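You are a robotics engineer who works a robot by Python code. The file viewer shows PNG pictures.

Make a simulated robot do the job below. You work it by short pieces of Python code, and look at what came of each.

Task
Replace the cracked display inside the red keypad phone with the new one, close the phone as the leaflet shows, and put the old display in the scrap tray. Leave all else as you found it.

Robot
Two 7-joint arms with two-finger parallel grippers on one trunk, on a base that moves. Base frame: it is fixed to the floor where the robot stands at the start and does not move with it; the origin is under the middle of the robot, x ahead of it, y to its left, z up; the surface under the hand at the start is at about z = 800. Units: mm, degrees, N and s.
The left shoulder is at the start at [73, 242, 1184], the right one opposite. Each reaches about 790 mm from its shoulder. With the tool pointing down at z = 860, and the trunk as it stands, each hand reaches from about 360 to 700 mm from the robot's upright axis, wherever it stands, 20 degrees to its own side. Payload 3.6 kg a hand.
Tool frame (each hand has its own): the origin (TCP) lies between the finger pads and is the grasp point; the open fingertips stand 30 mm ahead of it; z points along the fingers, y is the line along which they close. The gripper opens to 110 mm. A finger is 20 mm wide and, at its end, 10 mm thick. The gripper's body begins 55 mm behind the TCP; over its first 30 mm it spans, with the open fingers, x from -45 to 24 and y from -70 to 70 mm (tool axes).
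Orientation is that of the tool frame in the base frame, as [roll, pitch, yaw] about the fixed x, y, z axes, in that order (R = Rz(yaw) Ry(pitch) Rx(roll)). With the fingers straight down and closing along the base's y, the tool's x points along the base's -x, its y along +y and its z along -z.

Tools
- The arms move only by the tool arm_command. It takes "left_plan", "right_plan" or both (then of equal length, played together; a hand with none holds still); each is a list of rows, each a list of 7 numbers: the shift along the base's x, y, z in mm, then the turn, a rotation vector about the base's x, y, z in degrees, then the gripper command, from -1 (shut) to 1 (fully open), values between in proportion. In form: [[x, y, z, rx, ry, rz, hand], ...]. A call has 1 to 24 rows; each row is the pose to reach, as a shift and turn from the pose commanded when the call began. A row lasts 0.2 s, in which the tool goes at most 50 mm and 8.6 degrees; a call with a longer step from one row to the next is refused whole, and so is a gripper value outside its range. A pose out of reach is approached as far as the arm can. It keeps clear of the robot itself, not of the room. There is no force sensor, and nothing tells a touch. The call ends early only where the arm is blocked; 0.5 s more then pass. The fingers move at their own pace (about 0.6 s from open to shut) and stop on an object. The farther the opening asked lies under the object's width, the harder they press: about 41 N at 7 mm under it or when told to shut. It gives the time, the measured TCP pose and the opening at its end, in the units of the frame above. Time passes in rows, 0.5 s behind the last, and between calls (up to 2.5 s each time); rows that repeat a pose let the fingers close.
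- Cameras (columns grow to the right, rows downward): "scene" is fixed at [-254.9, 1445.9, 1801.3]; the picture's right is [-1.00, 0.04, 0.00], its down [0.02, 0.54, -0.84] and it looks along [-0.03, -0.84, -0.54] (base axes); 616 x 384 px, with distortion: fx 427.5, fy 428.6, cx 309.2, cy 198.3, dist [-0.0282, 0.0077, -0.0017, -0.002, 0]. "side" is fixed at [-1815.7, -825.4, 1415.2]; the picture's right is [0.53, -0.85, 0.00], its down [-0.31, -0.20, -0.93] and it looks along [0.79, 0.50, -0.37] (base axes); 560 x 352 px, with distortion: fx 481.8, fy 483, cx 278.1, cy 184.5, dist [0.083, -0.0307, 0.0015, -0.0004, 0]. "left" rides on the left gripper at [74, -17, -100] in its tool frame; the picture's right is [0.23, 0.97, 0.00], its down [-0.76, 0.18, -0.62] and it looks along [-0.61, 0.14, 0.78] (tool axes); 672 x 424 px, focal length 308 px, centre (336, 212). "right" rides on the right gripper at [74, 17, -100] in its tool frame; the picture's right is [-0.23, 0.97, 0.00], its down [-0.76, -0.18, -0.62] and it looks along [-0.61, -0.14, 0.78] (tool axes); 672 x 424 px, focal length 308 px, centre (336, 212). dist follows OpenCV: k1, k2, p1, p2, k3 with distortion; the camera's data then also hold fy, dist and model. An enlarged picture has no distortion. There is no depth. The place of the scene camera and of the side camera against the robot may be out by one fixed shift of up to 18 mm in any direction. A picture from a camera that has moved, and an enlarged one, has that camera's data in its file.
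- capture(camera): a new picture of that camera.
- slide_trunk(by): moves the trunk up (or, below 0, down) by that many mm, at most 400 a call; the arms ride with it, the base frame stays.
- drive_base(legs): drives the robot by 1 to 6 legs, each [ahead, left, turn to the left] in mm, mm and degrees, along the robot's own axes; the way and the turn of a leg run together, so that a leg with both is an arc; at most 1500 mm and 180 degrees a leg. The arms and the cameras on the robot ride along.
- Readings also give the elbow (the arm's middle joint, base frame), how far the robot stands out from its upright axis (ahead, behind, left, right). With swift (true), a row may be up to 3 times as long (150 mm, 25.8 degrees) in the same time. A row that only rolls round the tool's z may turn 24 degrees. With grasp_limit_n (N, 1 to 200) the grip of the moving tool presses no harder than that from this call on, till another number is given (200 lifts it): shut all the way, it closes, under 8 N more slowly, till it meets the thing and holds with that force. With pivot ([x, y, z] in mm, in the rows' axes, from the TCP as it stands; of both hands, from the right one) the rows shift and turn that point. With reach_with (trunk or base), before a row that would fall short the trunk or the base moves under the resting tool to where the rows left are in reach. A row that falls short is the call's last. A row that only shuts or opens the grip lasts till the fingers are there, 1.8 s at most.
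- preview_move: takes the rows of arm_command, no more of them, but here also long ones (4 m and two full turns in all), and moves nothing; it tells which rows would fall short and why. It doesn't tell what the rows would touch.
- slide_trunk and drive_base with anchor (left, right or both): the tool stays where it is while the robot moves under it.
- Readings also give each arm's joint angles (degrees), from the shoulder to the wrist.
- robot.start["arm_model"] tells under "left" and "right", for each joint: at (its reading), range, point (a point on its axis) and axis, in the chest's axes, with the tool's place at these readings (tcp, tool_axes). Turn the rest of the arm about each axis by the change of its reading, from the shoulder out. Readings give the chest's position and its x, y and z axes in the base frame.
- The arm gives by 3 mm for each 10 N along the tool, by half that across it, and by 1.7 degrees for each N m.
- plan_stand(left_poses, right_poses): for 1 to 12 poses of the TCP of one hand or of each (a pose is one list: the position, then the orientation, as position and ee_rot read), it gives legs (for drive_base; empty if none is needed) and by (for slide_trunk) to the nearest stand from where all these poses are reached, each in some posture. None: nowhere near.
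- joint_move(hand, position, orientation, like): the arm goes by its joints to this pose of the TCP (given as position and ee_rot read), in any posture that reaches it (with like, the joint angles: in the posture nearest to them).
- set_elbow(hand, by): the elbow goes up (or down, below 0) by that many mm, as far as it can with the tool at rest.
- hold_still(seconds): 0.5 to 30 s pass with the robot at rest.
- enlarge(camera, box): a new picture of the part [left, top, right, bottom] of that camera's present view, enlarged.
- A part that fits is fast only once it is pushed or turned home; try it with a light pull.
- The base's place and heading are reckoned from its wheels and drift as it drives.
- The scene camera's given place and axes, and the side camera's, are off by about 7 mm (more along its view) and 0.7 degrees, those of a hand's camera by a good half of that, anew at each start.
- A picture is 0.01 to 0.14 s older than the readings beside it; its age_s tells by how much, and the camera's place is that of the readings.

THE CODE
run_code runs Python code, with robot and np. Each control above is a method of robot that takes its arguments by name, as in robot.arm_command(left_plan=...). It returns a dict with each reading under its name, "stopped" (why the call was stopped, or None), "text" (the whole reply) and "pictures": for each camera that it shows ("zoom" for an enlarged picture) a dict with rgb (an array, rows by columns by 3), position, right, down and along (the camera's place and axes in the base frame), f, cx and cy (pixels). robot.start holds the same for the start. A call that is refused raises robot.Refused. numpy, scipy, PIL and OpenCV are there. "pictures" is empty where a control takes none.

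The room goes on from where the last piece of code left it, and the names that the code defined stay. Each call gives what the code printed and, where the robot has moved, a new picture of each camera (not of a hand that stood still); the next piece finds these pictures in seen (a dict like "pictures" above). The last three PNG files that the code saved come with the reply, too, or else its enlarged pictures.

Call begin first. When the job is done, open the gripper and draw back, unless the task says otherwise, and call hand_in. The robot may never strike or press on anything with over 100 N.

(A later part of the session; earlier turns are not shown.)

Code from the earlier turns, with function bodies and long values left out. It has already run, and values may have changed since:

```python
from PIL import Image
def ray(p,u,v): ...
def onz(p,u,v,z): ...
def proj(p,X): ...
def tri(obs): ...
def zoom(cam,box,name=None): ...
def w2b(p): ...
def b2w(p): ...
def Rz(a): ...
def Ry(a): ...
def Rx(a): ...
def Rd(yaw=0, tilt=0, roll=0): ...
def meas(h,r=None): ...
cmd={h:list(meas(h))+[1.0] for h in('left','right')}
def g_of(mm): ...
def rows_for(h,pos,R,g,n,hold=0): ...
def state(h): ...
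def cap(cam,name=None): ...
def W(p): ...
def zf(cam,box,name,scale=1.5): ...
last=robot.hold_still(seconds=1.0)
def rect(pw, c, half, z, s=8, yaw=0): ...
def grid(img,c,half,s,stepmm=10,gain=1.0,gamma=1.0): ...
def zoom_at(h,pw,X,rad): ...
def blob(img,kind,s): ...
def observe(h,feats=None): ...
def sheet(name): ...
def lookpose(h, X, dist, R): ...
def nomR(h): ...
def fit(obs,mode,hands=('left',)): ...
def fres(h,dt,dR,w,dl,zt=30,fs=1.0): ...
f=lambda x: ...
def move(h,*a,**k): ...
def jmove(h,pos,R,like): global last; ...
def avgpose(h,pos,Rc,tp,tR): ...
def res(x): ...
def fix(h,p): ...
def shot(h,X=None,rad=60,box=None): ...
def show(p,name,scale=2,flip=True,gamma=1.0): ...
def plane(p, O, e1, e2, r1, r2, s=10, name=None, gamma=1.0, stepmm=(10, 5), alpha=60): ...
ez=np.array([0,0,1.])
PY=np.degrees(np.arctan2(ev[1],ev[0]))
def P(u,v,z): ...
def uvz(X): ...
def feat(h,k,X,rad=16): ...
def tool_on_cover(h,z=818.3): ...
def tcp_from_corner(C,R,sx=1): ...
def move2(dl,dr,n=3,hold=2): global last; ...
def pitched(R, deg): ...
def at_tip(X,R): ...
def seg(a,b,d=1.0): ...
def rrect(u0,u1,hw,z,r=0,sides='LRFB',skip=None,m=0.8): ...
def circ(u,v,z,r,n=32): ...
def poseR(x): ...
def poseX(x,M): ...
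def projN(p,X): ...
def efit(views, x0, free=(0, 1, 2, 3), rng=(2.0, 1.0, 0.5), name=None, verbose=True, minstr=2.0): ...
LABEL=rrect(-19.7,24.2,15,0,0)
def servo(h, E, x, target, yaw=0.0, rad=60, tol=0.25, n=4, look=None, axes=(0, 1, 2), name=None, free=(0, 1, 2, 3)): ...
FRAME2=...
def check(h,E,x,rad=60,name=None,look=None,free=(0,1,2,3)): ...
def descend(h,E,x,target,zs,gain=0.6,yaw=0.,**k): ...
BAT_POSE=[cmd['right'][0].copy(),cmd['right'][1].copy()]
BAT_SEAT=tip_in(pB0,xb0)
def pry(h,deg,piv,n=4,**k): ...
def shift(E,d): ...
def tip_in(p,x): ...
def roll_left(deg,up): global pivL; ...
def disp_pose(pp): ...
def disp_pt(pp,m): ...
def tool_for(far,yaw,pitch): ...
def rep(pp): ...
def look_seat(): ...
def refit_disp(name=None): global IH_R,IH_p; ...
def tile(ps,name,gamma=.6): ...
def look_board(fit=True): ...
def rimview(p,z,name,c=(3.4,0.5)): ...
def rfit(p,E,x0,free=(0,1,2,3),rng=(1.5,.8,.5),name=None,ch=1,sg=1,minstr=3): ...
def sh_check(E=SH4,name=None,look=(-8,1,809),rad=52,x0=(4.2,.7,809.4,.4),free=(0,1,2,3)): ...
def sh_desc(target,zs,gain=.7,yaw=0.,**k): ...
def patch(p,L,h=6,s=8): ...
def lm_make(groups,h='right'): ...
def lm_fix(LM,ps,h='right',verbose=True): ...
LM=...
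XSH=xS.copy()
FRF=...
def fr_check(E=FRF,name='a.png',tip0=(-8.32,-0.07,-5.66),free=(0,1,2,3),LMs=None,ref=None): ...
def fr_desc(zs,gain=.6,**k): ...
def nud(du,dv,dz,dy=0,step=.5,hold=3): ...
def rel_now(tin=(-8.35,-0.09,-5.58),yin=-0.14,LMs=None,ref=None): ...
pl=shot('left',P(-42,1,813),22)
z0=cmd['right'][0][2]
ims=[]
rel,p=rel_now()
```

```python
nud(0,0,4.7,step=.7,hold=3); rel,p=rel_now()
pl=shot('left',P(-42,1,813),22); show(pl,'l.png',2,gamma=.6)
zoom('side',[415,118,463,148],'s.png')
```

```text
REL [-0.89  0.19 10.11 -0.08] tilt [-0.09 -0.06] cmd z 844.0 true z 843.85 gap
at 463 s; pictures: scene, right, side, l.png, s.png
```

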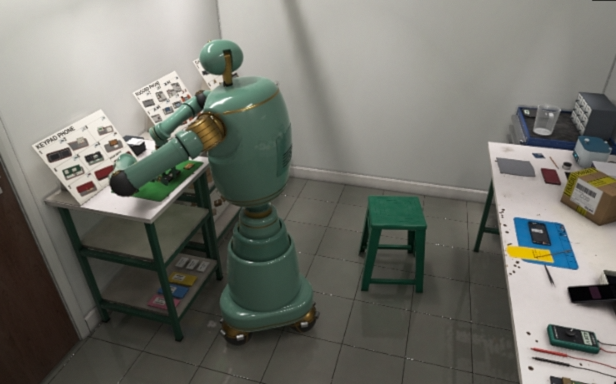

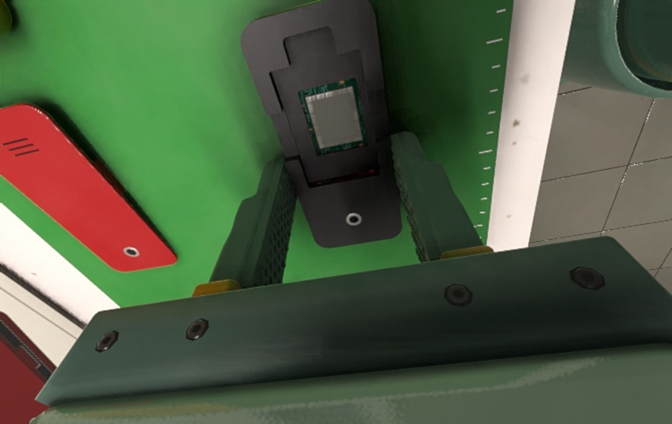

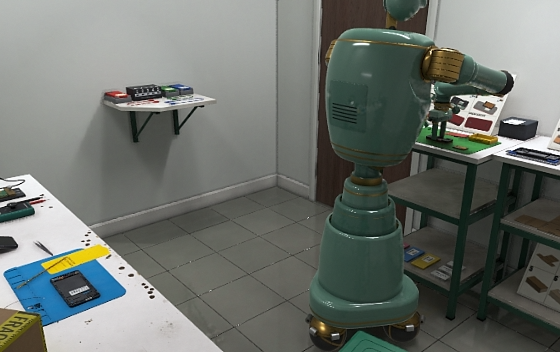

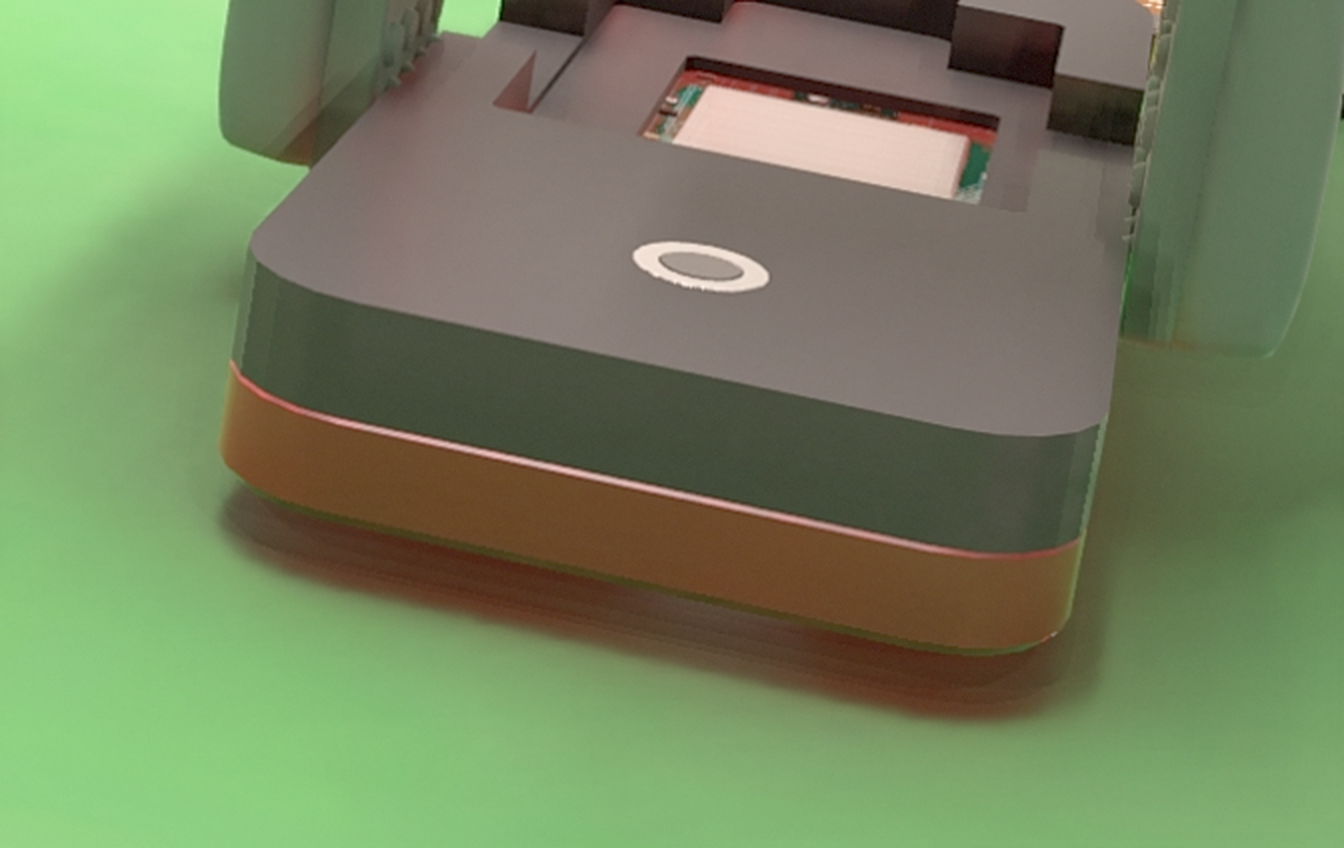

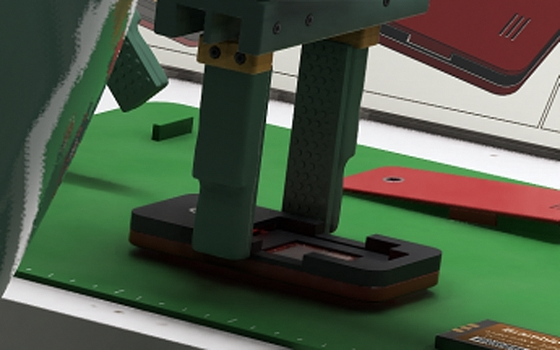

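```python
nud(-2.0,0,0,step=1,hold=1); nud(0,0,-4.2,step=.7,hold=3); rel,p=rel_now()
move('right',gap=58,hold=6,quiet=True)
move('right',d=10*ez,step=3,quiet=True); move('right',P(14,1,856),step=10,hold=3,quiet=True)
p=shot('right',P(10,1,815),68)
xfr=efit([(p,FRF)],(1.0,1,815.8,.3),name='a.png'); print(tip_in(p,xfr))
print(uvz(BAT_POSE[0]),BAT_SEAT)
M=np.array([e[0] for e in LABEL]); print(M.min(0),M.max(0))
for n in ['FRAME2','FRAME3']:
    M=np.array([e[0] for e in globals()[n]]); print(n,len(M),M.min(0),M.max(0))
move('right',P(14,1,870),quiet=True)
move('right',BAT_POSE[0]+30*ez,BAT_POSE[1],gap=44,hold=6,step=25)
p=shot('right',P(128,-25,808),45); show(p,'r.png',2,gamma=.8)
xb=efit([(p,LABEL)],(124.1,-25,809.2,0),name='b.png'); print(tip_in(p,xb))
```

```text
REL [-2.1   1.05  6.33 -0.07] tilt [-0.09 -0.05] cmd z 839.8 true z 840.07 gap 
fit [  1.52   2.26 815.52   0.27   0.     0.  ] n 184 / 184 inl 183 med 0.026
[12.85 -1.41 10.88 -0.09 -0.1  -0.14]
[125.  -25.  834.8] [13.29 -0.25 -4.26 -0.05  0.11 -0.12]
[-19.7 -15.    0. ] [24.2 15.   0. ]
FRAME2 223 [-56. -24.   0.] [46.75 24.    0.3 ]
FRAME3 204 [-56. -24.   0.] [46.7 24.   0.1]
right W [ 419.67 -159.63  864.2 ] err [-0.19 -1.95 -0.6 ] roterr [0.1 0.1 0.1] gap 44.2 q [84.7, 40.0, -98.1, 113.1, 101.6, -94.2, 15.2]
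fit [123.83 -26.09 809.59   0.18   0.     0.  ] n 164 / 164 inl 164 med 0.022
[ 3.16  1.32 24.97 -0.09 -0.17 -0.04]
at 473 s; pictures: scene, right, side, a.png, r.png, b.png
```

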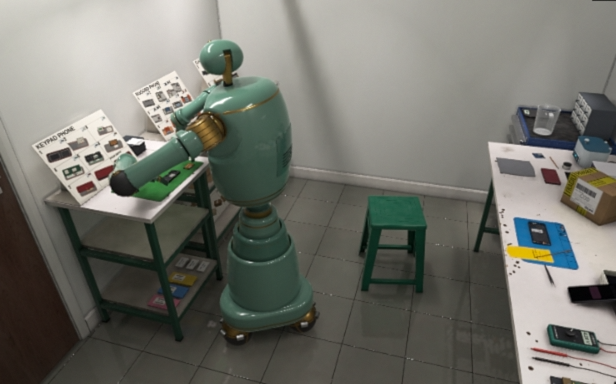

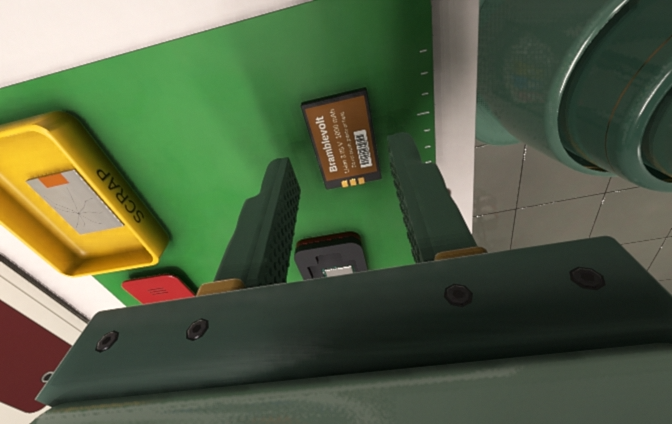

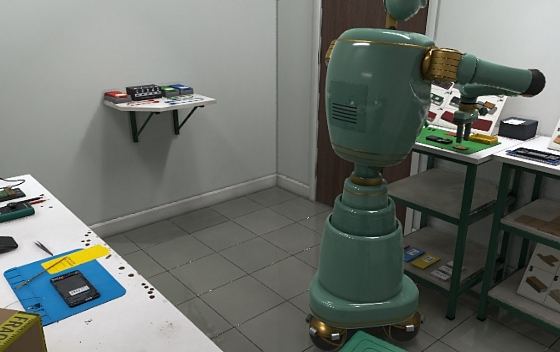

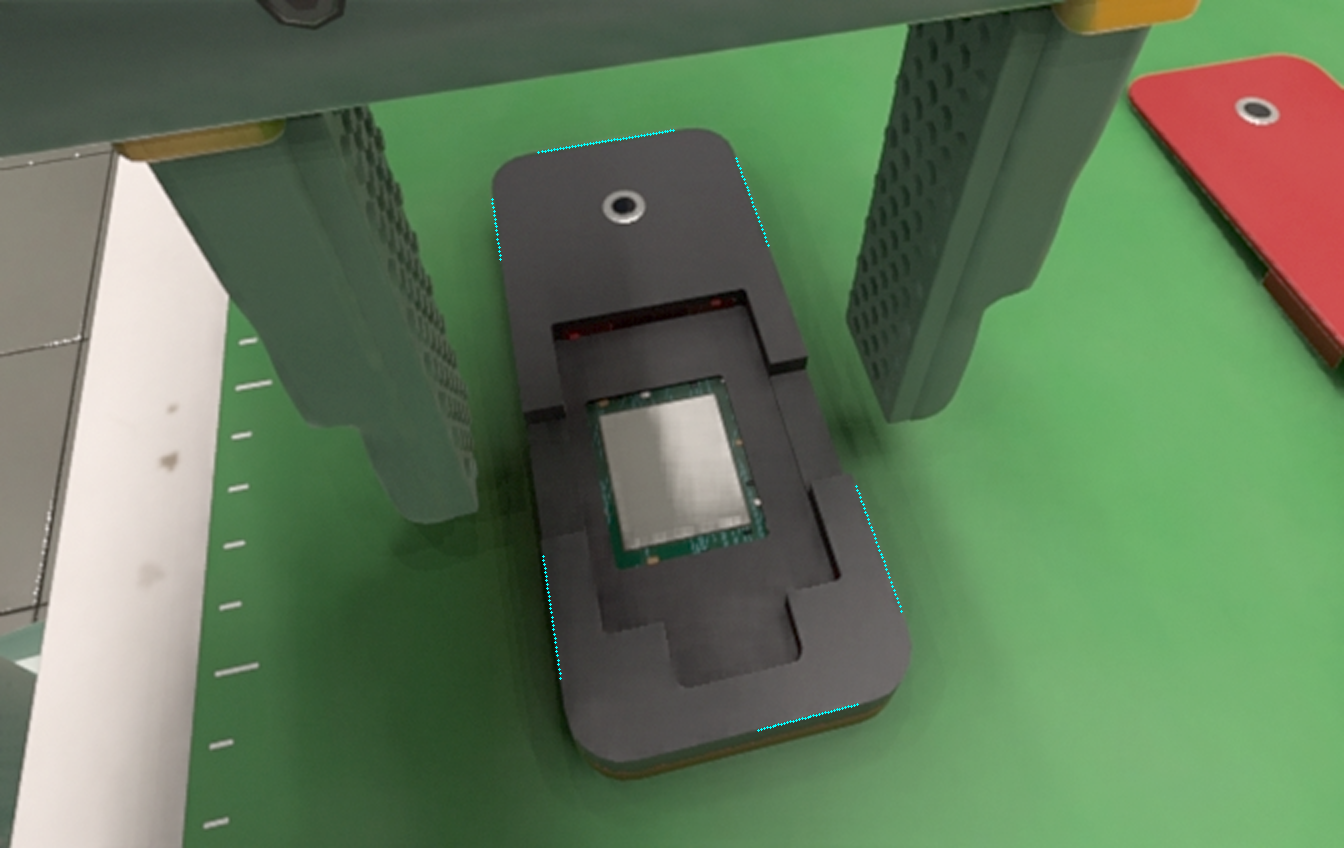

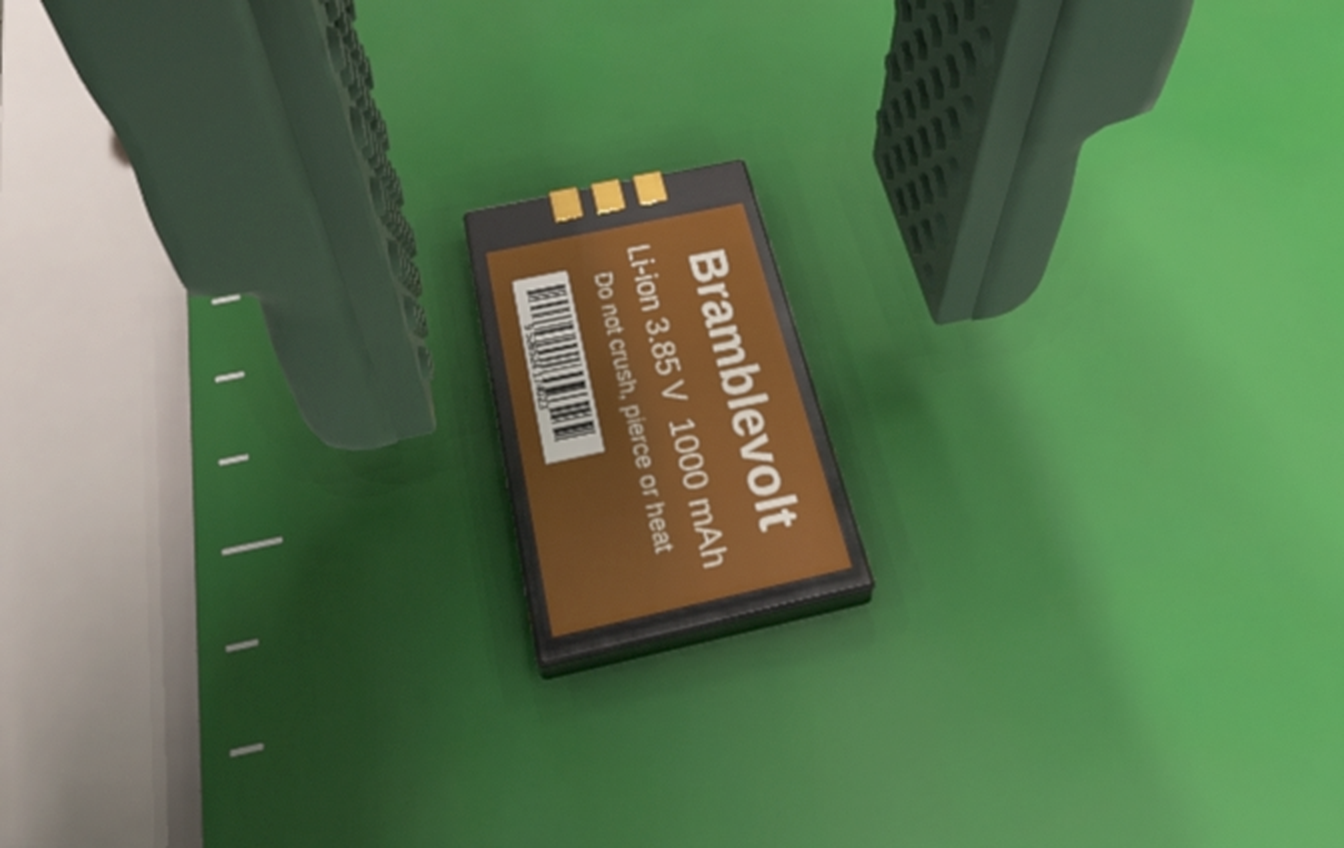

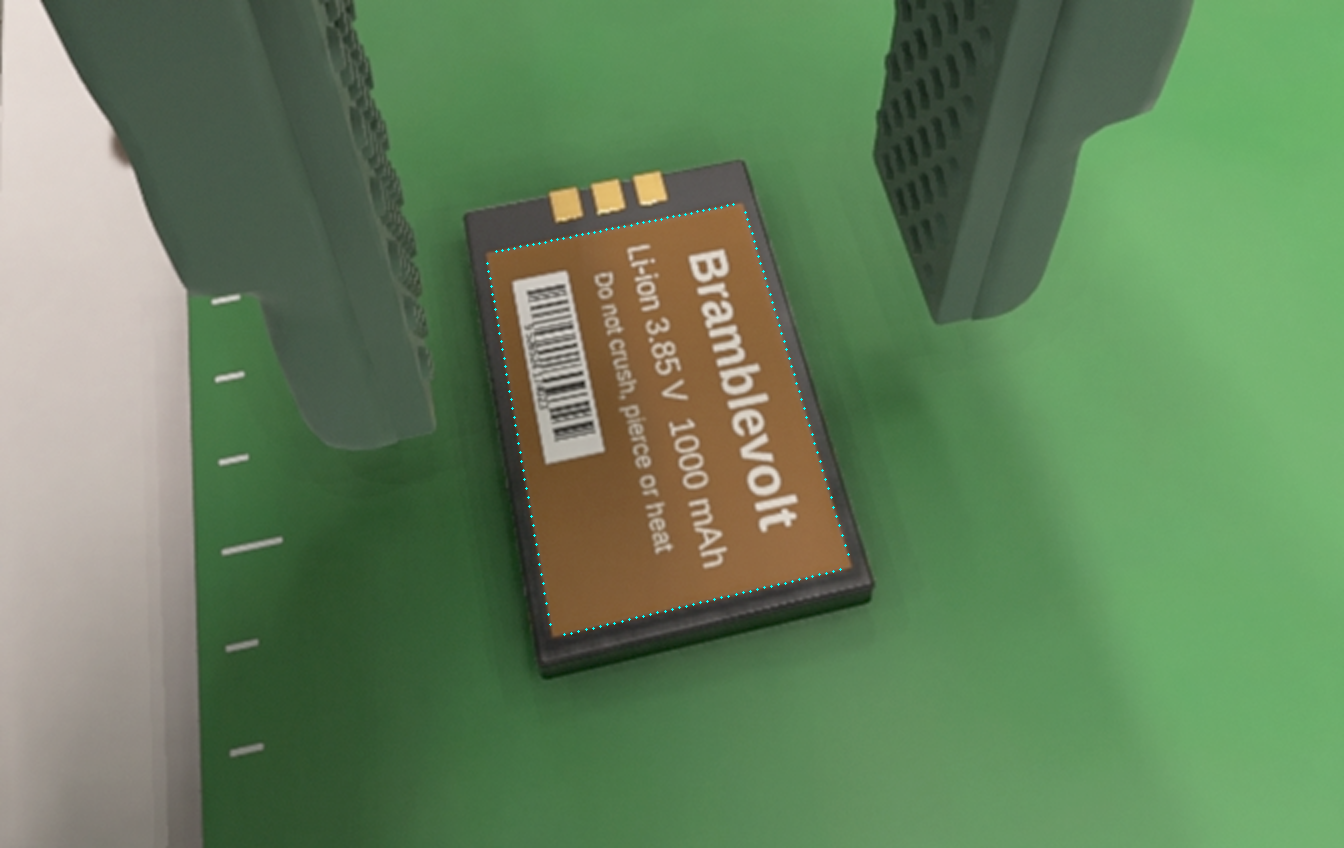

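```python
xx,t,p=descend('right',LABEL,xb,(0.7,0),[12,4,-1,-3.9],rad=45,look=(128,-25,808))
move('right',gap=0,hold=9,grasp_limit_n=12)
xx,t,p=check('right',LABEL,xb,rad=45,look=(128,-25,808),name='b.png')
```

```text
part [123.83 -26.1  809.61   0.17   0.     0.  ] tip [ 3.15  1.32 24.95 -0.08 -0.17 -0.04]
  part [123.74 -24.42 808.65   0.2    0.     0.  ] tip [ 0.55 -0.85 12.61 -0.08 -0.14 -0.04]
  part [123.62 -25.49 809.74   0.24   0.     0.  ] tip [ 0.27 -0.24  4.35 -0.06 -0.22  0.01]
  part [123.24 -25.47 808.04   0.2    0.     0.  ] tip [ 0.98  1.01 -1.05 -0.08 -0.15 -0.01]
  part [123.75 -26.04 809.81   0.2    0.     0.  ] tip [ 0.3  -0.65 -3.59 -0.07 -0.19 -0.08]
right W [ 419.68 -157.41  835.  ] err [ 0.52 -1.05 -0.04] roterr [ 0.11  0.2  -0.08] gap 33.2 q [81.0, 38.7, -98.7, 110.5, 97.2, -91.6, 13.7]
  part [123.76 -25.34 808.72   0.21   0.     0.  ] tip [ 0.62 -0.04 -3.63 -0.04 -0.14 -0.16]
at 483 s; pictures: scene, right, side, b.png
```

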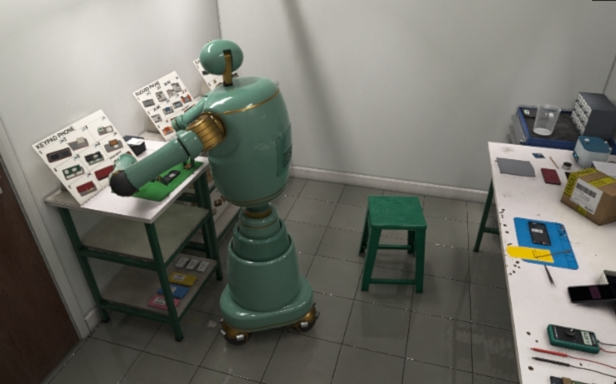

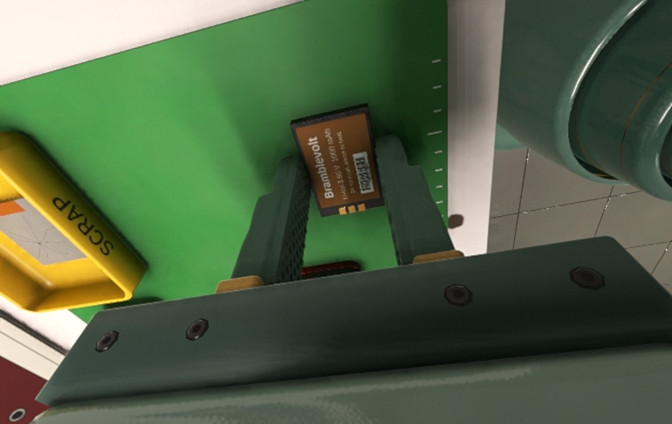

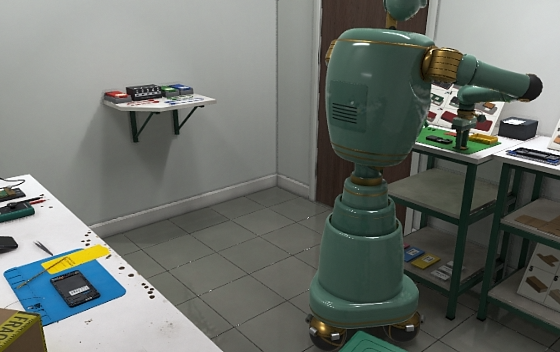

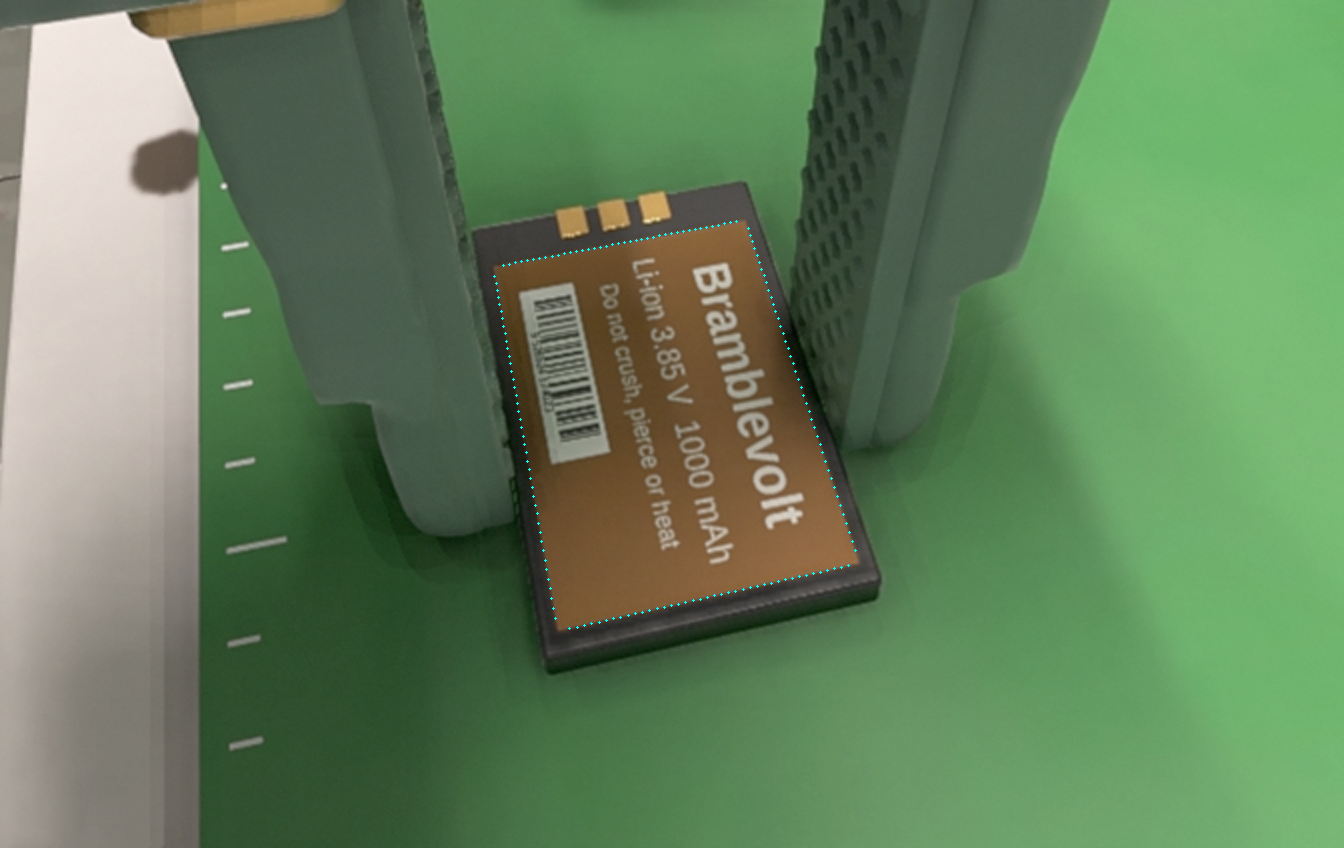

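```python
BT=t.copy()
move('right',d=4*ez,step=1.5,quiet=True); move('right',d=28*ez,step=10,quiet=True)
move('right',P(14.5,2,866),Rd(90+PY+0.2),step=25,quiet=True)
move('right',P(14.5,2,852),step=4,hold=3)
p=shot('right',P(10,1,815),66)
FRG=seg((-56,-14,0),(-56,14,0),.6)+seg((56,-14,0),(56,14,0),.6)+seg((-46,24,0),(-20,24,0))+seg((-46,-24,0),(-34,-24,0),.6)+seg((26,24,0),(46,24,0),.6)+seg((26,-24,0),(46,-24,0),.6)
x=efit([(p,FRG)],xfr,name='a.png'); print(tip_in(p,x))
x_=efit([(p,FRAME2)],xfr,name='b.png'); print(tip_in(p,x_))
xb2=efit([(p,LABEL)],(*(uvz(p['tp']+30*p['tR'][:,2])-BT[:3]),.3)); print(tip_in(p,xb2))
pl=shot('left',P(5,1,817),25); show(pl,'l.png',2,gamma=.6)
```

```text
right W [451.02 -49.03 850.9 ] err [ 0.35 -0.84 -1.1 ] roterr [ 0.21  0.19 -0.11] gap 33.2 q [84.1, 18.9, -97.8, 95.3, 103.6, -94.6, 18.6]
fit [  1.21   1.86 815.6    0.24   0.     0.  ] n 167 / 204 inl 167 med 0.021
[13.95 -0.12  5.77 -0.14 -0.25 -0.18]
fit [  0.77   1.99 815.18   0.15   0.     0.  ] n 193 / 223 inl 176 med 0.055
[14.39 -0.23  6.18 -0.04 -0.25 -0.18]
fit [ 14.65   1.85 825.18   0.14   0.     0.  ] n 164 / 164 inl 164 med 0.03
[ 0.5  -0.04 -3.82 -0.04 -0.25 -0.18]
at 487 s; pictures: scene, right, side, a.png, b.png, l.png
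```

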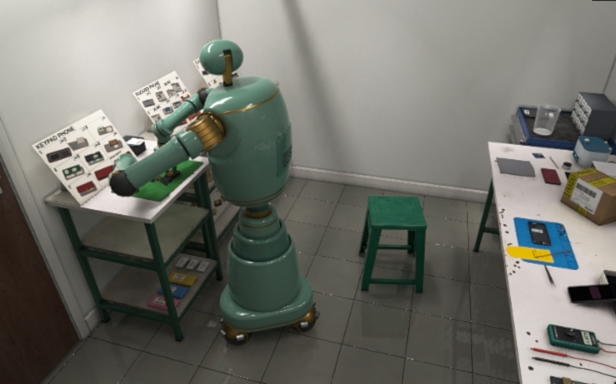

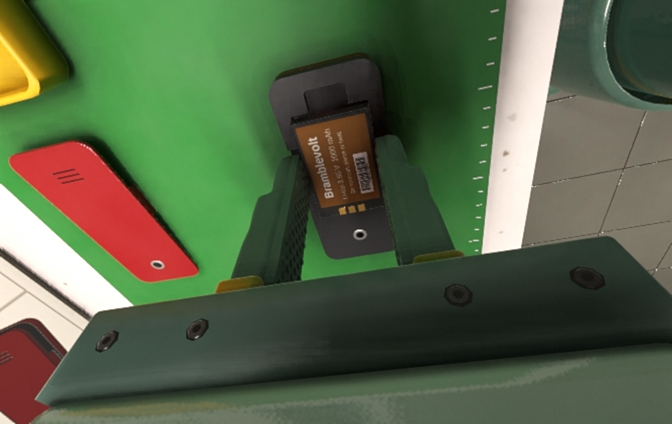

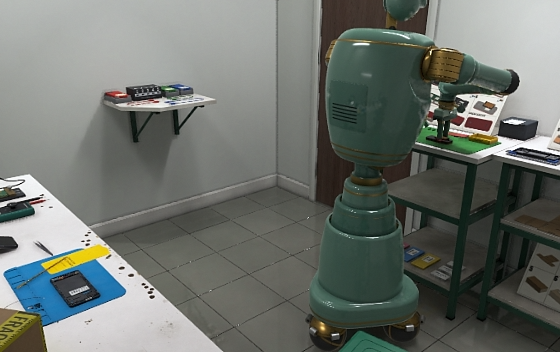

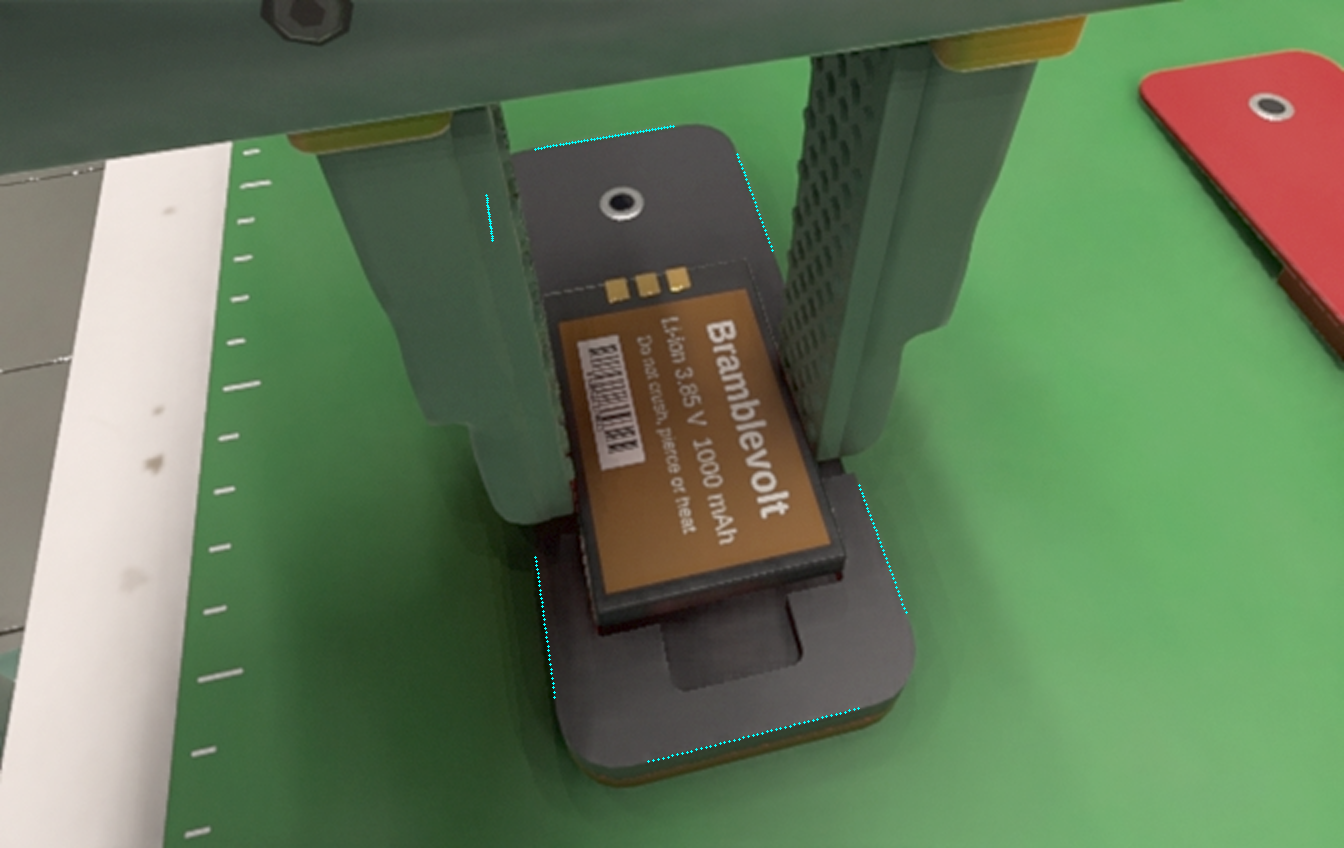

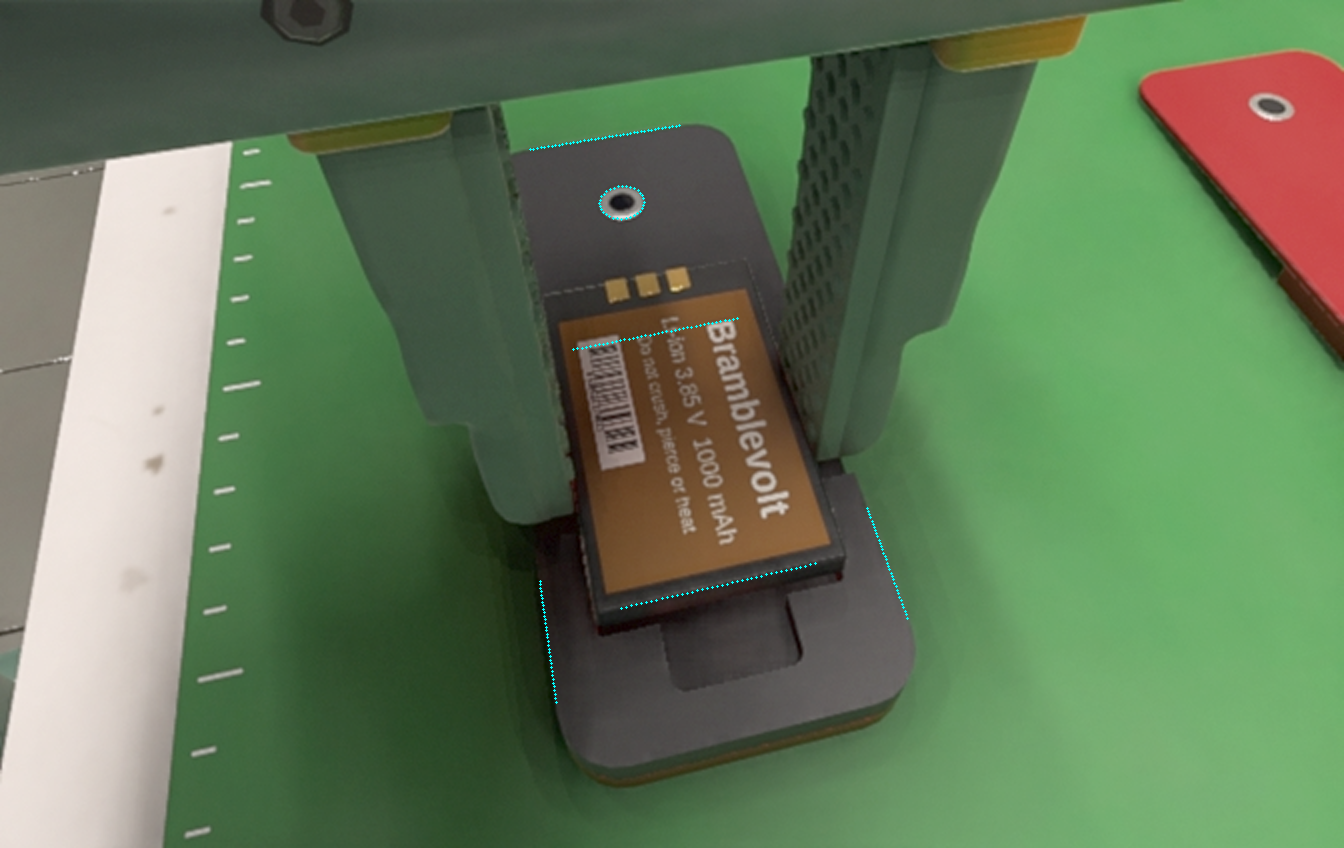

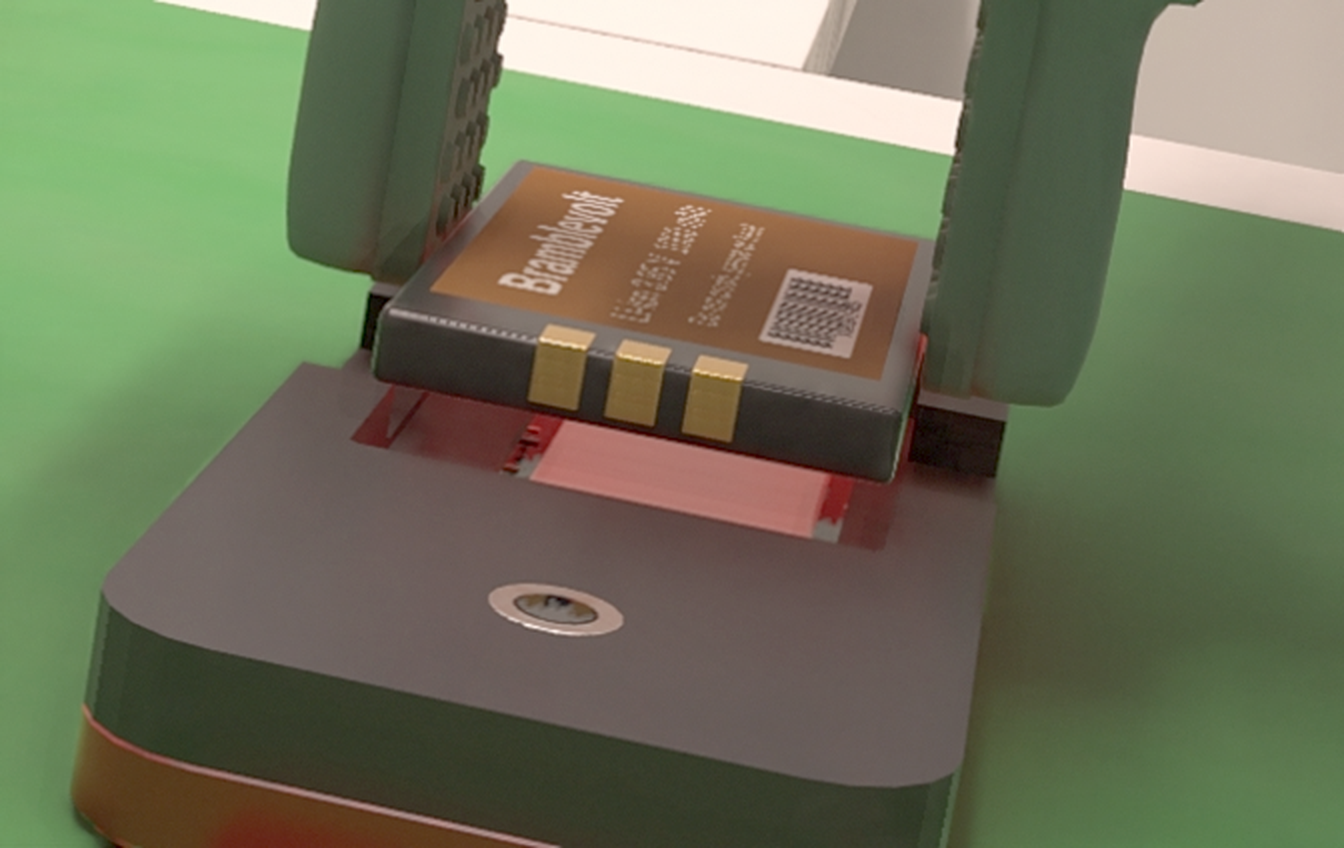

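```python
FRG=seg((-56,-14,0),(-56,14,0),.6)+seg((56,-14,0),(56,14,0),.6)+seg((-46,24,0),(-20,24,0))+seg((26,24,0),(46,24,0),.6)+seg((26,-24,0),(46,-24,0),.6)
xx,t,p=descend('right',FRG,x,(13.2,-0.05),[3.2],gain=.5,rad=66,look=(10,1,815))
def bay_look(xx):
    R=poseR(xx); O=P(*xx[:3])
    q=shot('right',P(38,2,816),22); A=plane(q,O,R[:,0],R[:,1],(28,52),(-22,22),s=20,gamma=.45,stepmm=(1,2),alpha=18)
    q=shot('right',P(-14,2,818),22); B=plane(q,O,R[:,0],R[:,1],(-28,-4),(-22,22),s=20,gamma=.45,stepmm=(1,2),alpha=18)
    Image.fromarray(np.hstack([np.array(B),np.array(A)])).save('b.png')
    pl=shot('left',P(-5,1,817),20); show(pl,'l.png',2,gamma=.55)
    print('cam',R.T@(q['position']-O))
bay_look(xx)
```

```text
part [  1.21   1.85 815.6    0.24   0.     0.  ] tip [13.95 -0.11  5.76 -0.14 -0.25 -0.18]
  part [  1.79   1.97 815.53   0.21   0.     0.  ] tip [13.54 -0.21  3.16 -0.12 -0.18 -0.08]
cam [ 86.01 -14.02 130.8 ]
at 488 s; pictures: scene, side, b.png, l.png
```

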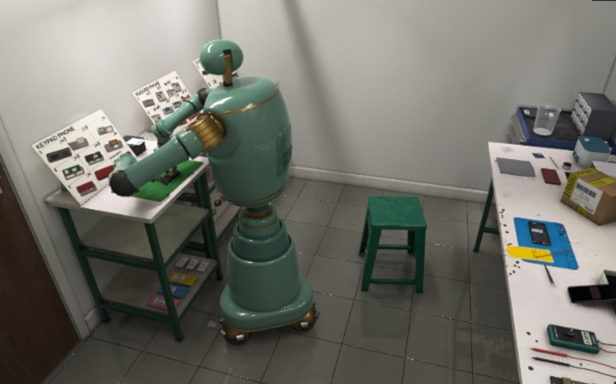

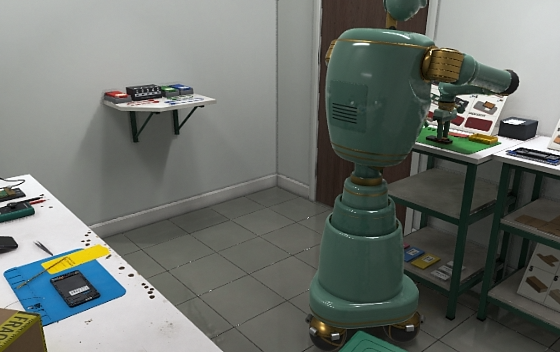

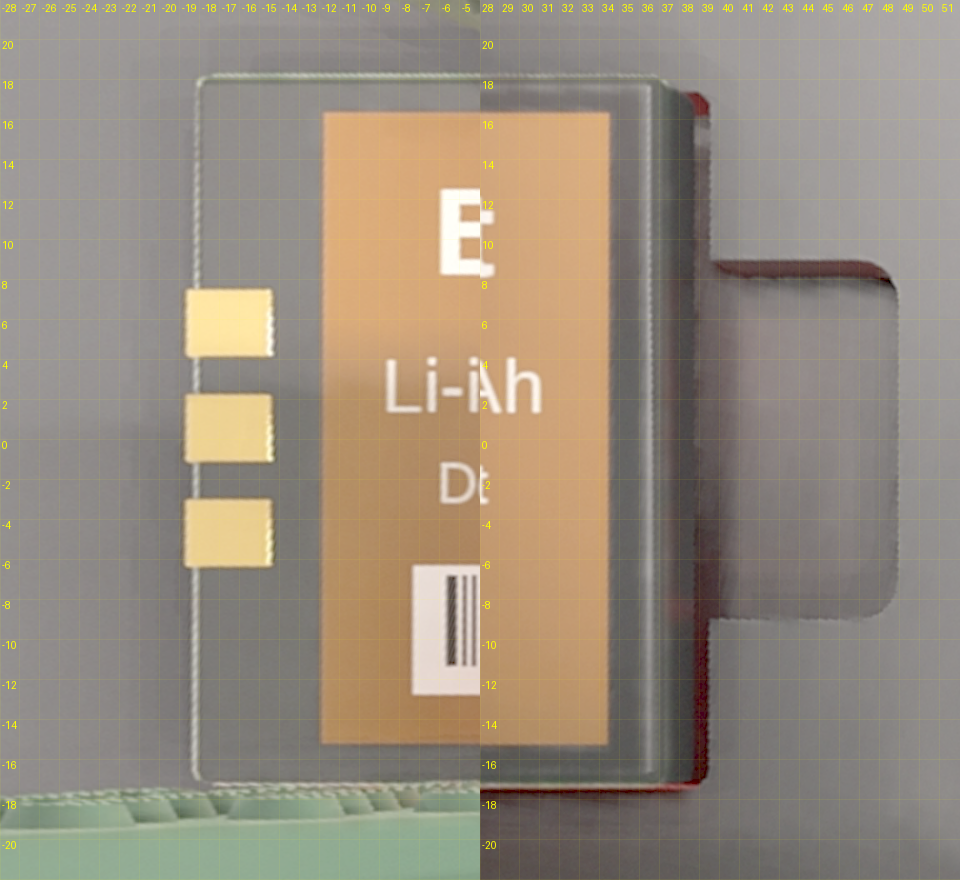

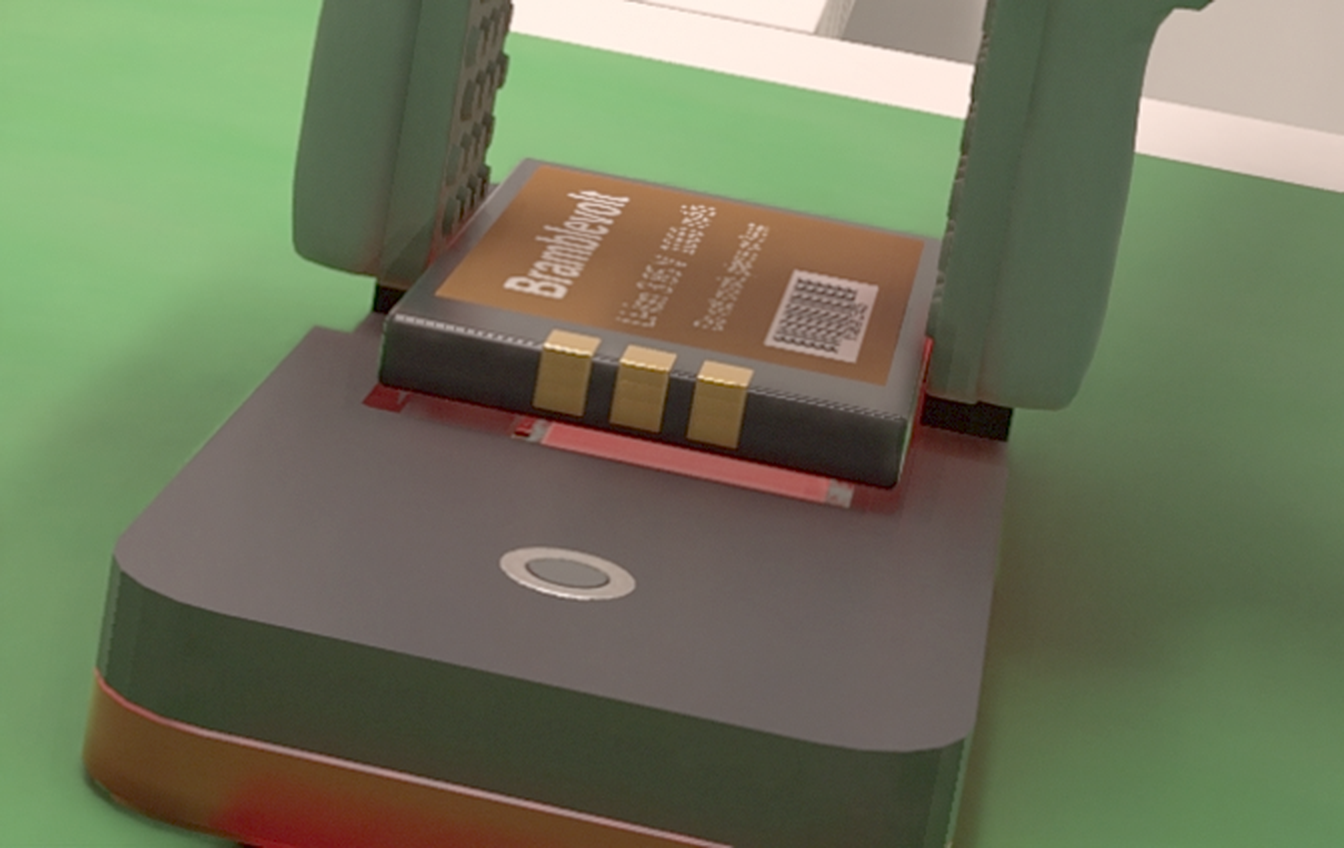

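```python
xx,t,p=descend('right',FRG,x,(13.2,-0.2),[2.3],gain=.4,rad=66,look=(10,1,815))
for i in range(3):
    if abs(t[0]-13.2)<.3 and abs(t[1]+.2)<.3: break
    nud((13.2-t[0])*.4,(-.2-t[1])*.4,0); xx,t,p=check('right',FRG,x,rad=66,look=(10,1,815))
nud(0,0,-1.8); xx,t,p=check('right',FRG,x,rad=66,look=(10,1,815))
xb2=efit([(p,LABEL)],(*(uvz(p['tp']+30*p['tR'][:,2])-BT[:3]),.3)); print(tip_in(p,xb2))
bay_look(xx)
```

```text
part [  1.79   1.97 815.52   0.21   0.     0.  ] tip [13.54 -0.21  3.17 -0.12 -0.18 -0.08]
  part [  2.03   1.25 815.84   0.26   0.     0.  ] tip [12.44  0.04  2.55 -0.14 -0.19 -0.2 ]
  part [  1.95   1.33 815.86   0.25   0.     0.  ] tip [12.42 -0.08  2.63 -0.13 -0.2  -0.2 ]
  part [  1.95   1.34 815.88   0.25   0.     0.  ] tip [12.42 -0.06  2.61 -0.13 -0.2  -0.15]
  part [  1.05   2.32 815.71   0.25   0.     0.  ] tip [13.47  0.11  2.45 -0.15 -0.2  -0.1 ]
  part [  1.72   1.24 815.83   0.23   0.     0.  ] tip [13.79 -0.59  1.52 -0.12 -0.19 -0.14]
fit [ 14.99   0.75 821.15   0.15   0.     0.  ] n 164 / 164 inl 164 med 0.027
[ 0.53 -0.04 -3.81 -0.04 -0.19 -0.14]
cam [ 86.3  -14.27 129.15]
at 493 s; pictures: scene, side, b.png, l.png
```

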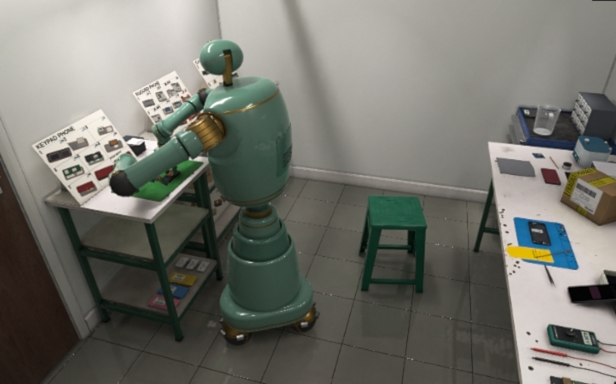

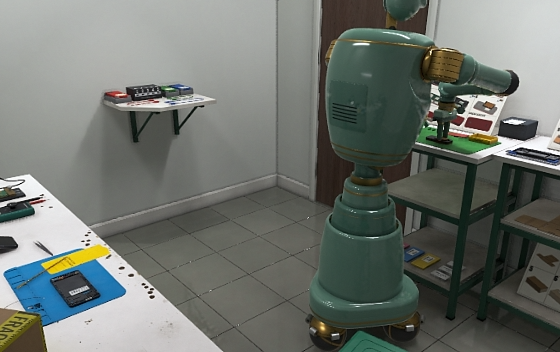

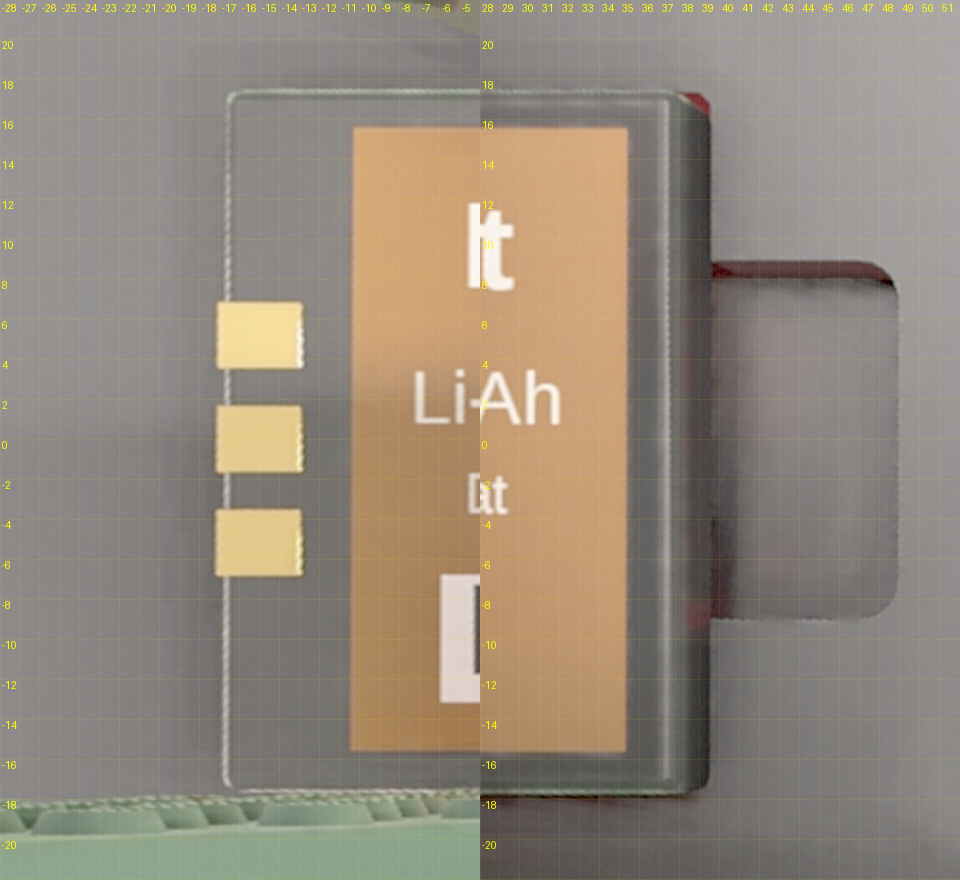

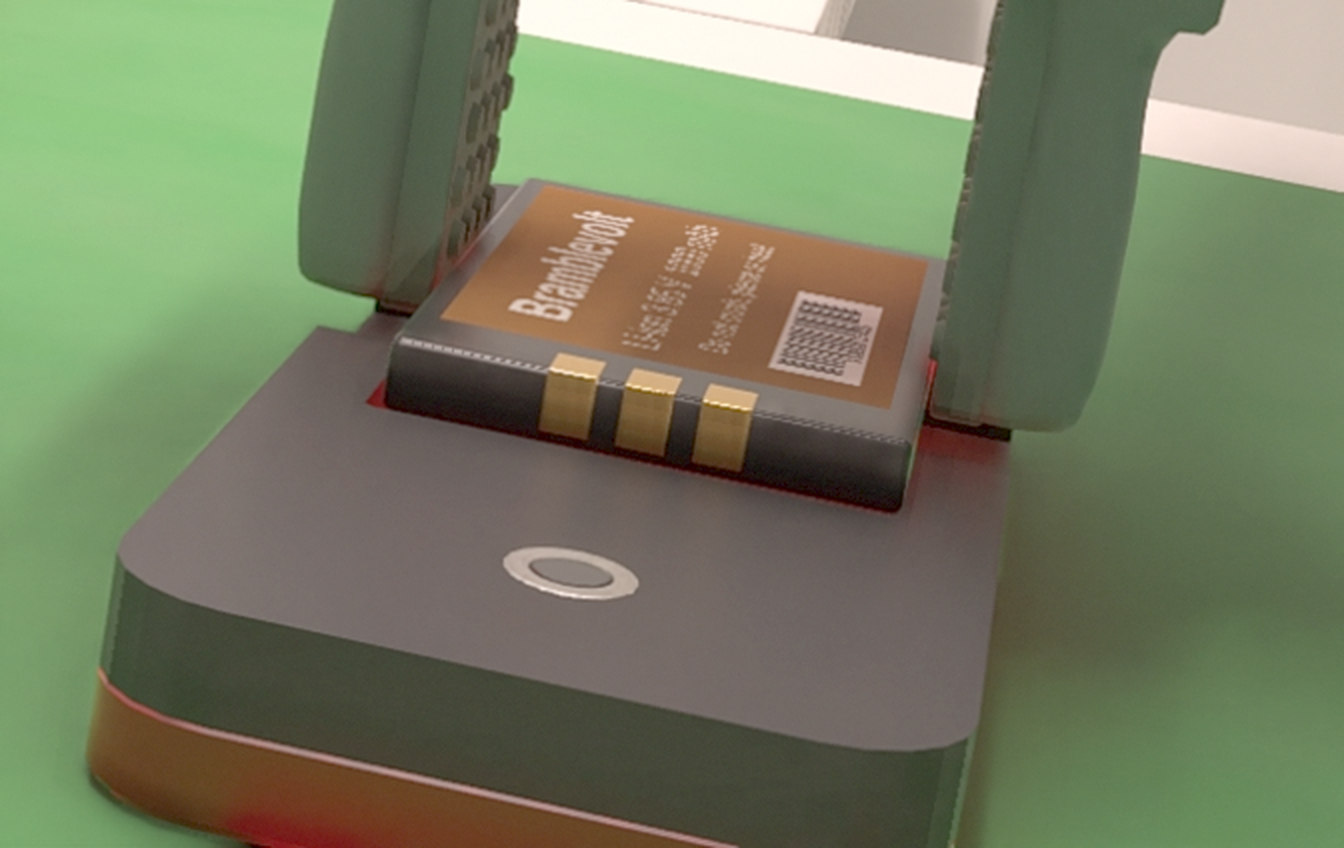

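```python
nud(-0.45,0.3,0,step=.2); xx,t,p=check('right',FRG,x,rad=66,look=(10,1,815))
xb2=efit([(p,LABEL)],(*(uvz(p['tp']+30*p['tR'][:,2])-BT[:3]),.3)); print(tip_in(p,xb2))
bay_look(xx)
```

```text
part [  2.12   1.68 815.35   0.21   0.     0.  ] tip [13.66  0.24  1.34 -0.13 -0.18 -0.15]
fit [ 15.28   1.99 820.51   0.13   0.     0.  ] n 164 / 164 inl 164 med 0.025
[ 0.5  -0.03 -3.83 -0.05 -0.18 -0.15]
cam [ 86.13 -13.43 128.99]
at 494 s; pictures: scene, side, b.png, l.png
```

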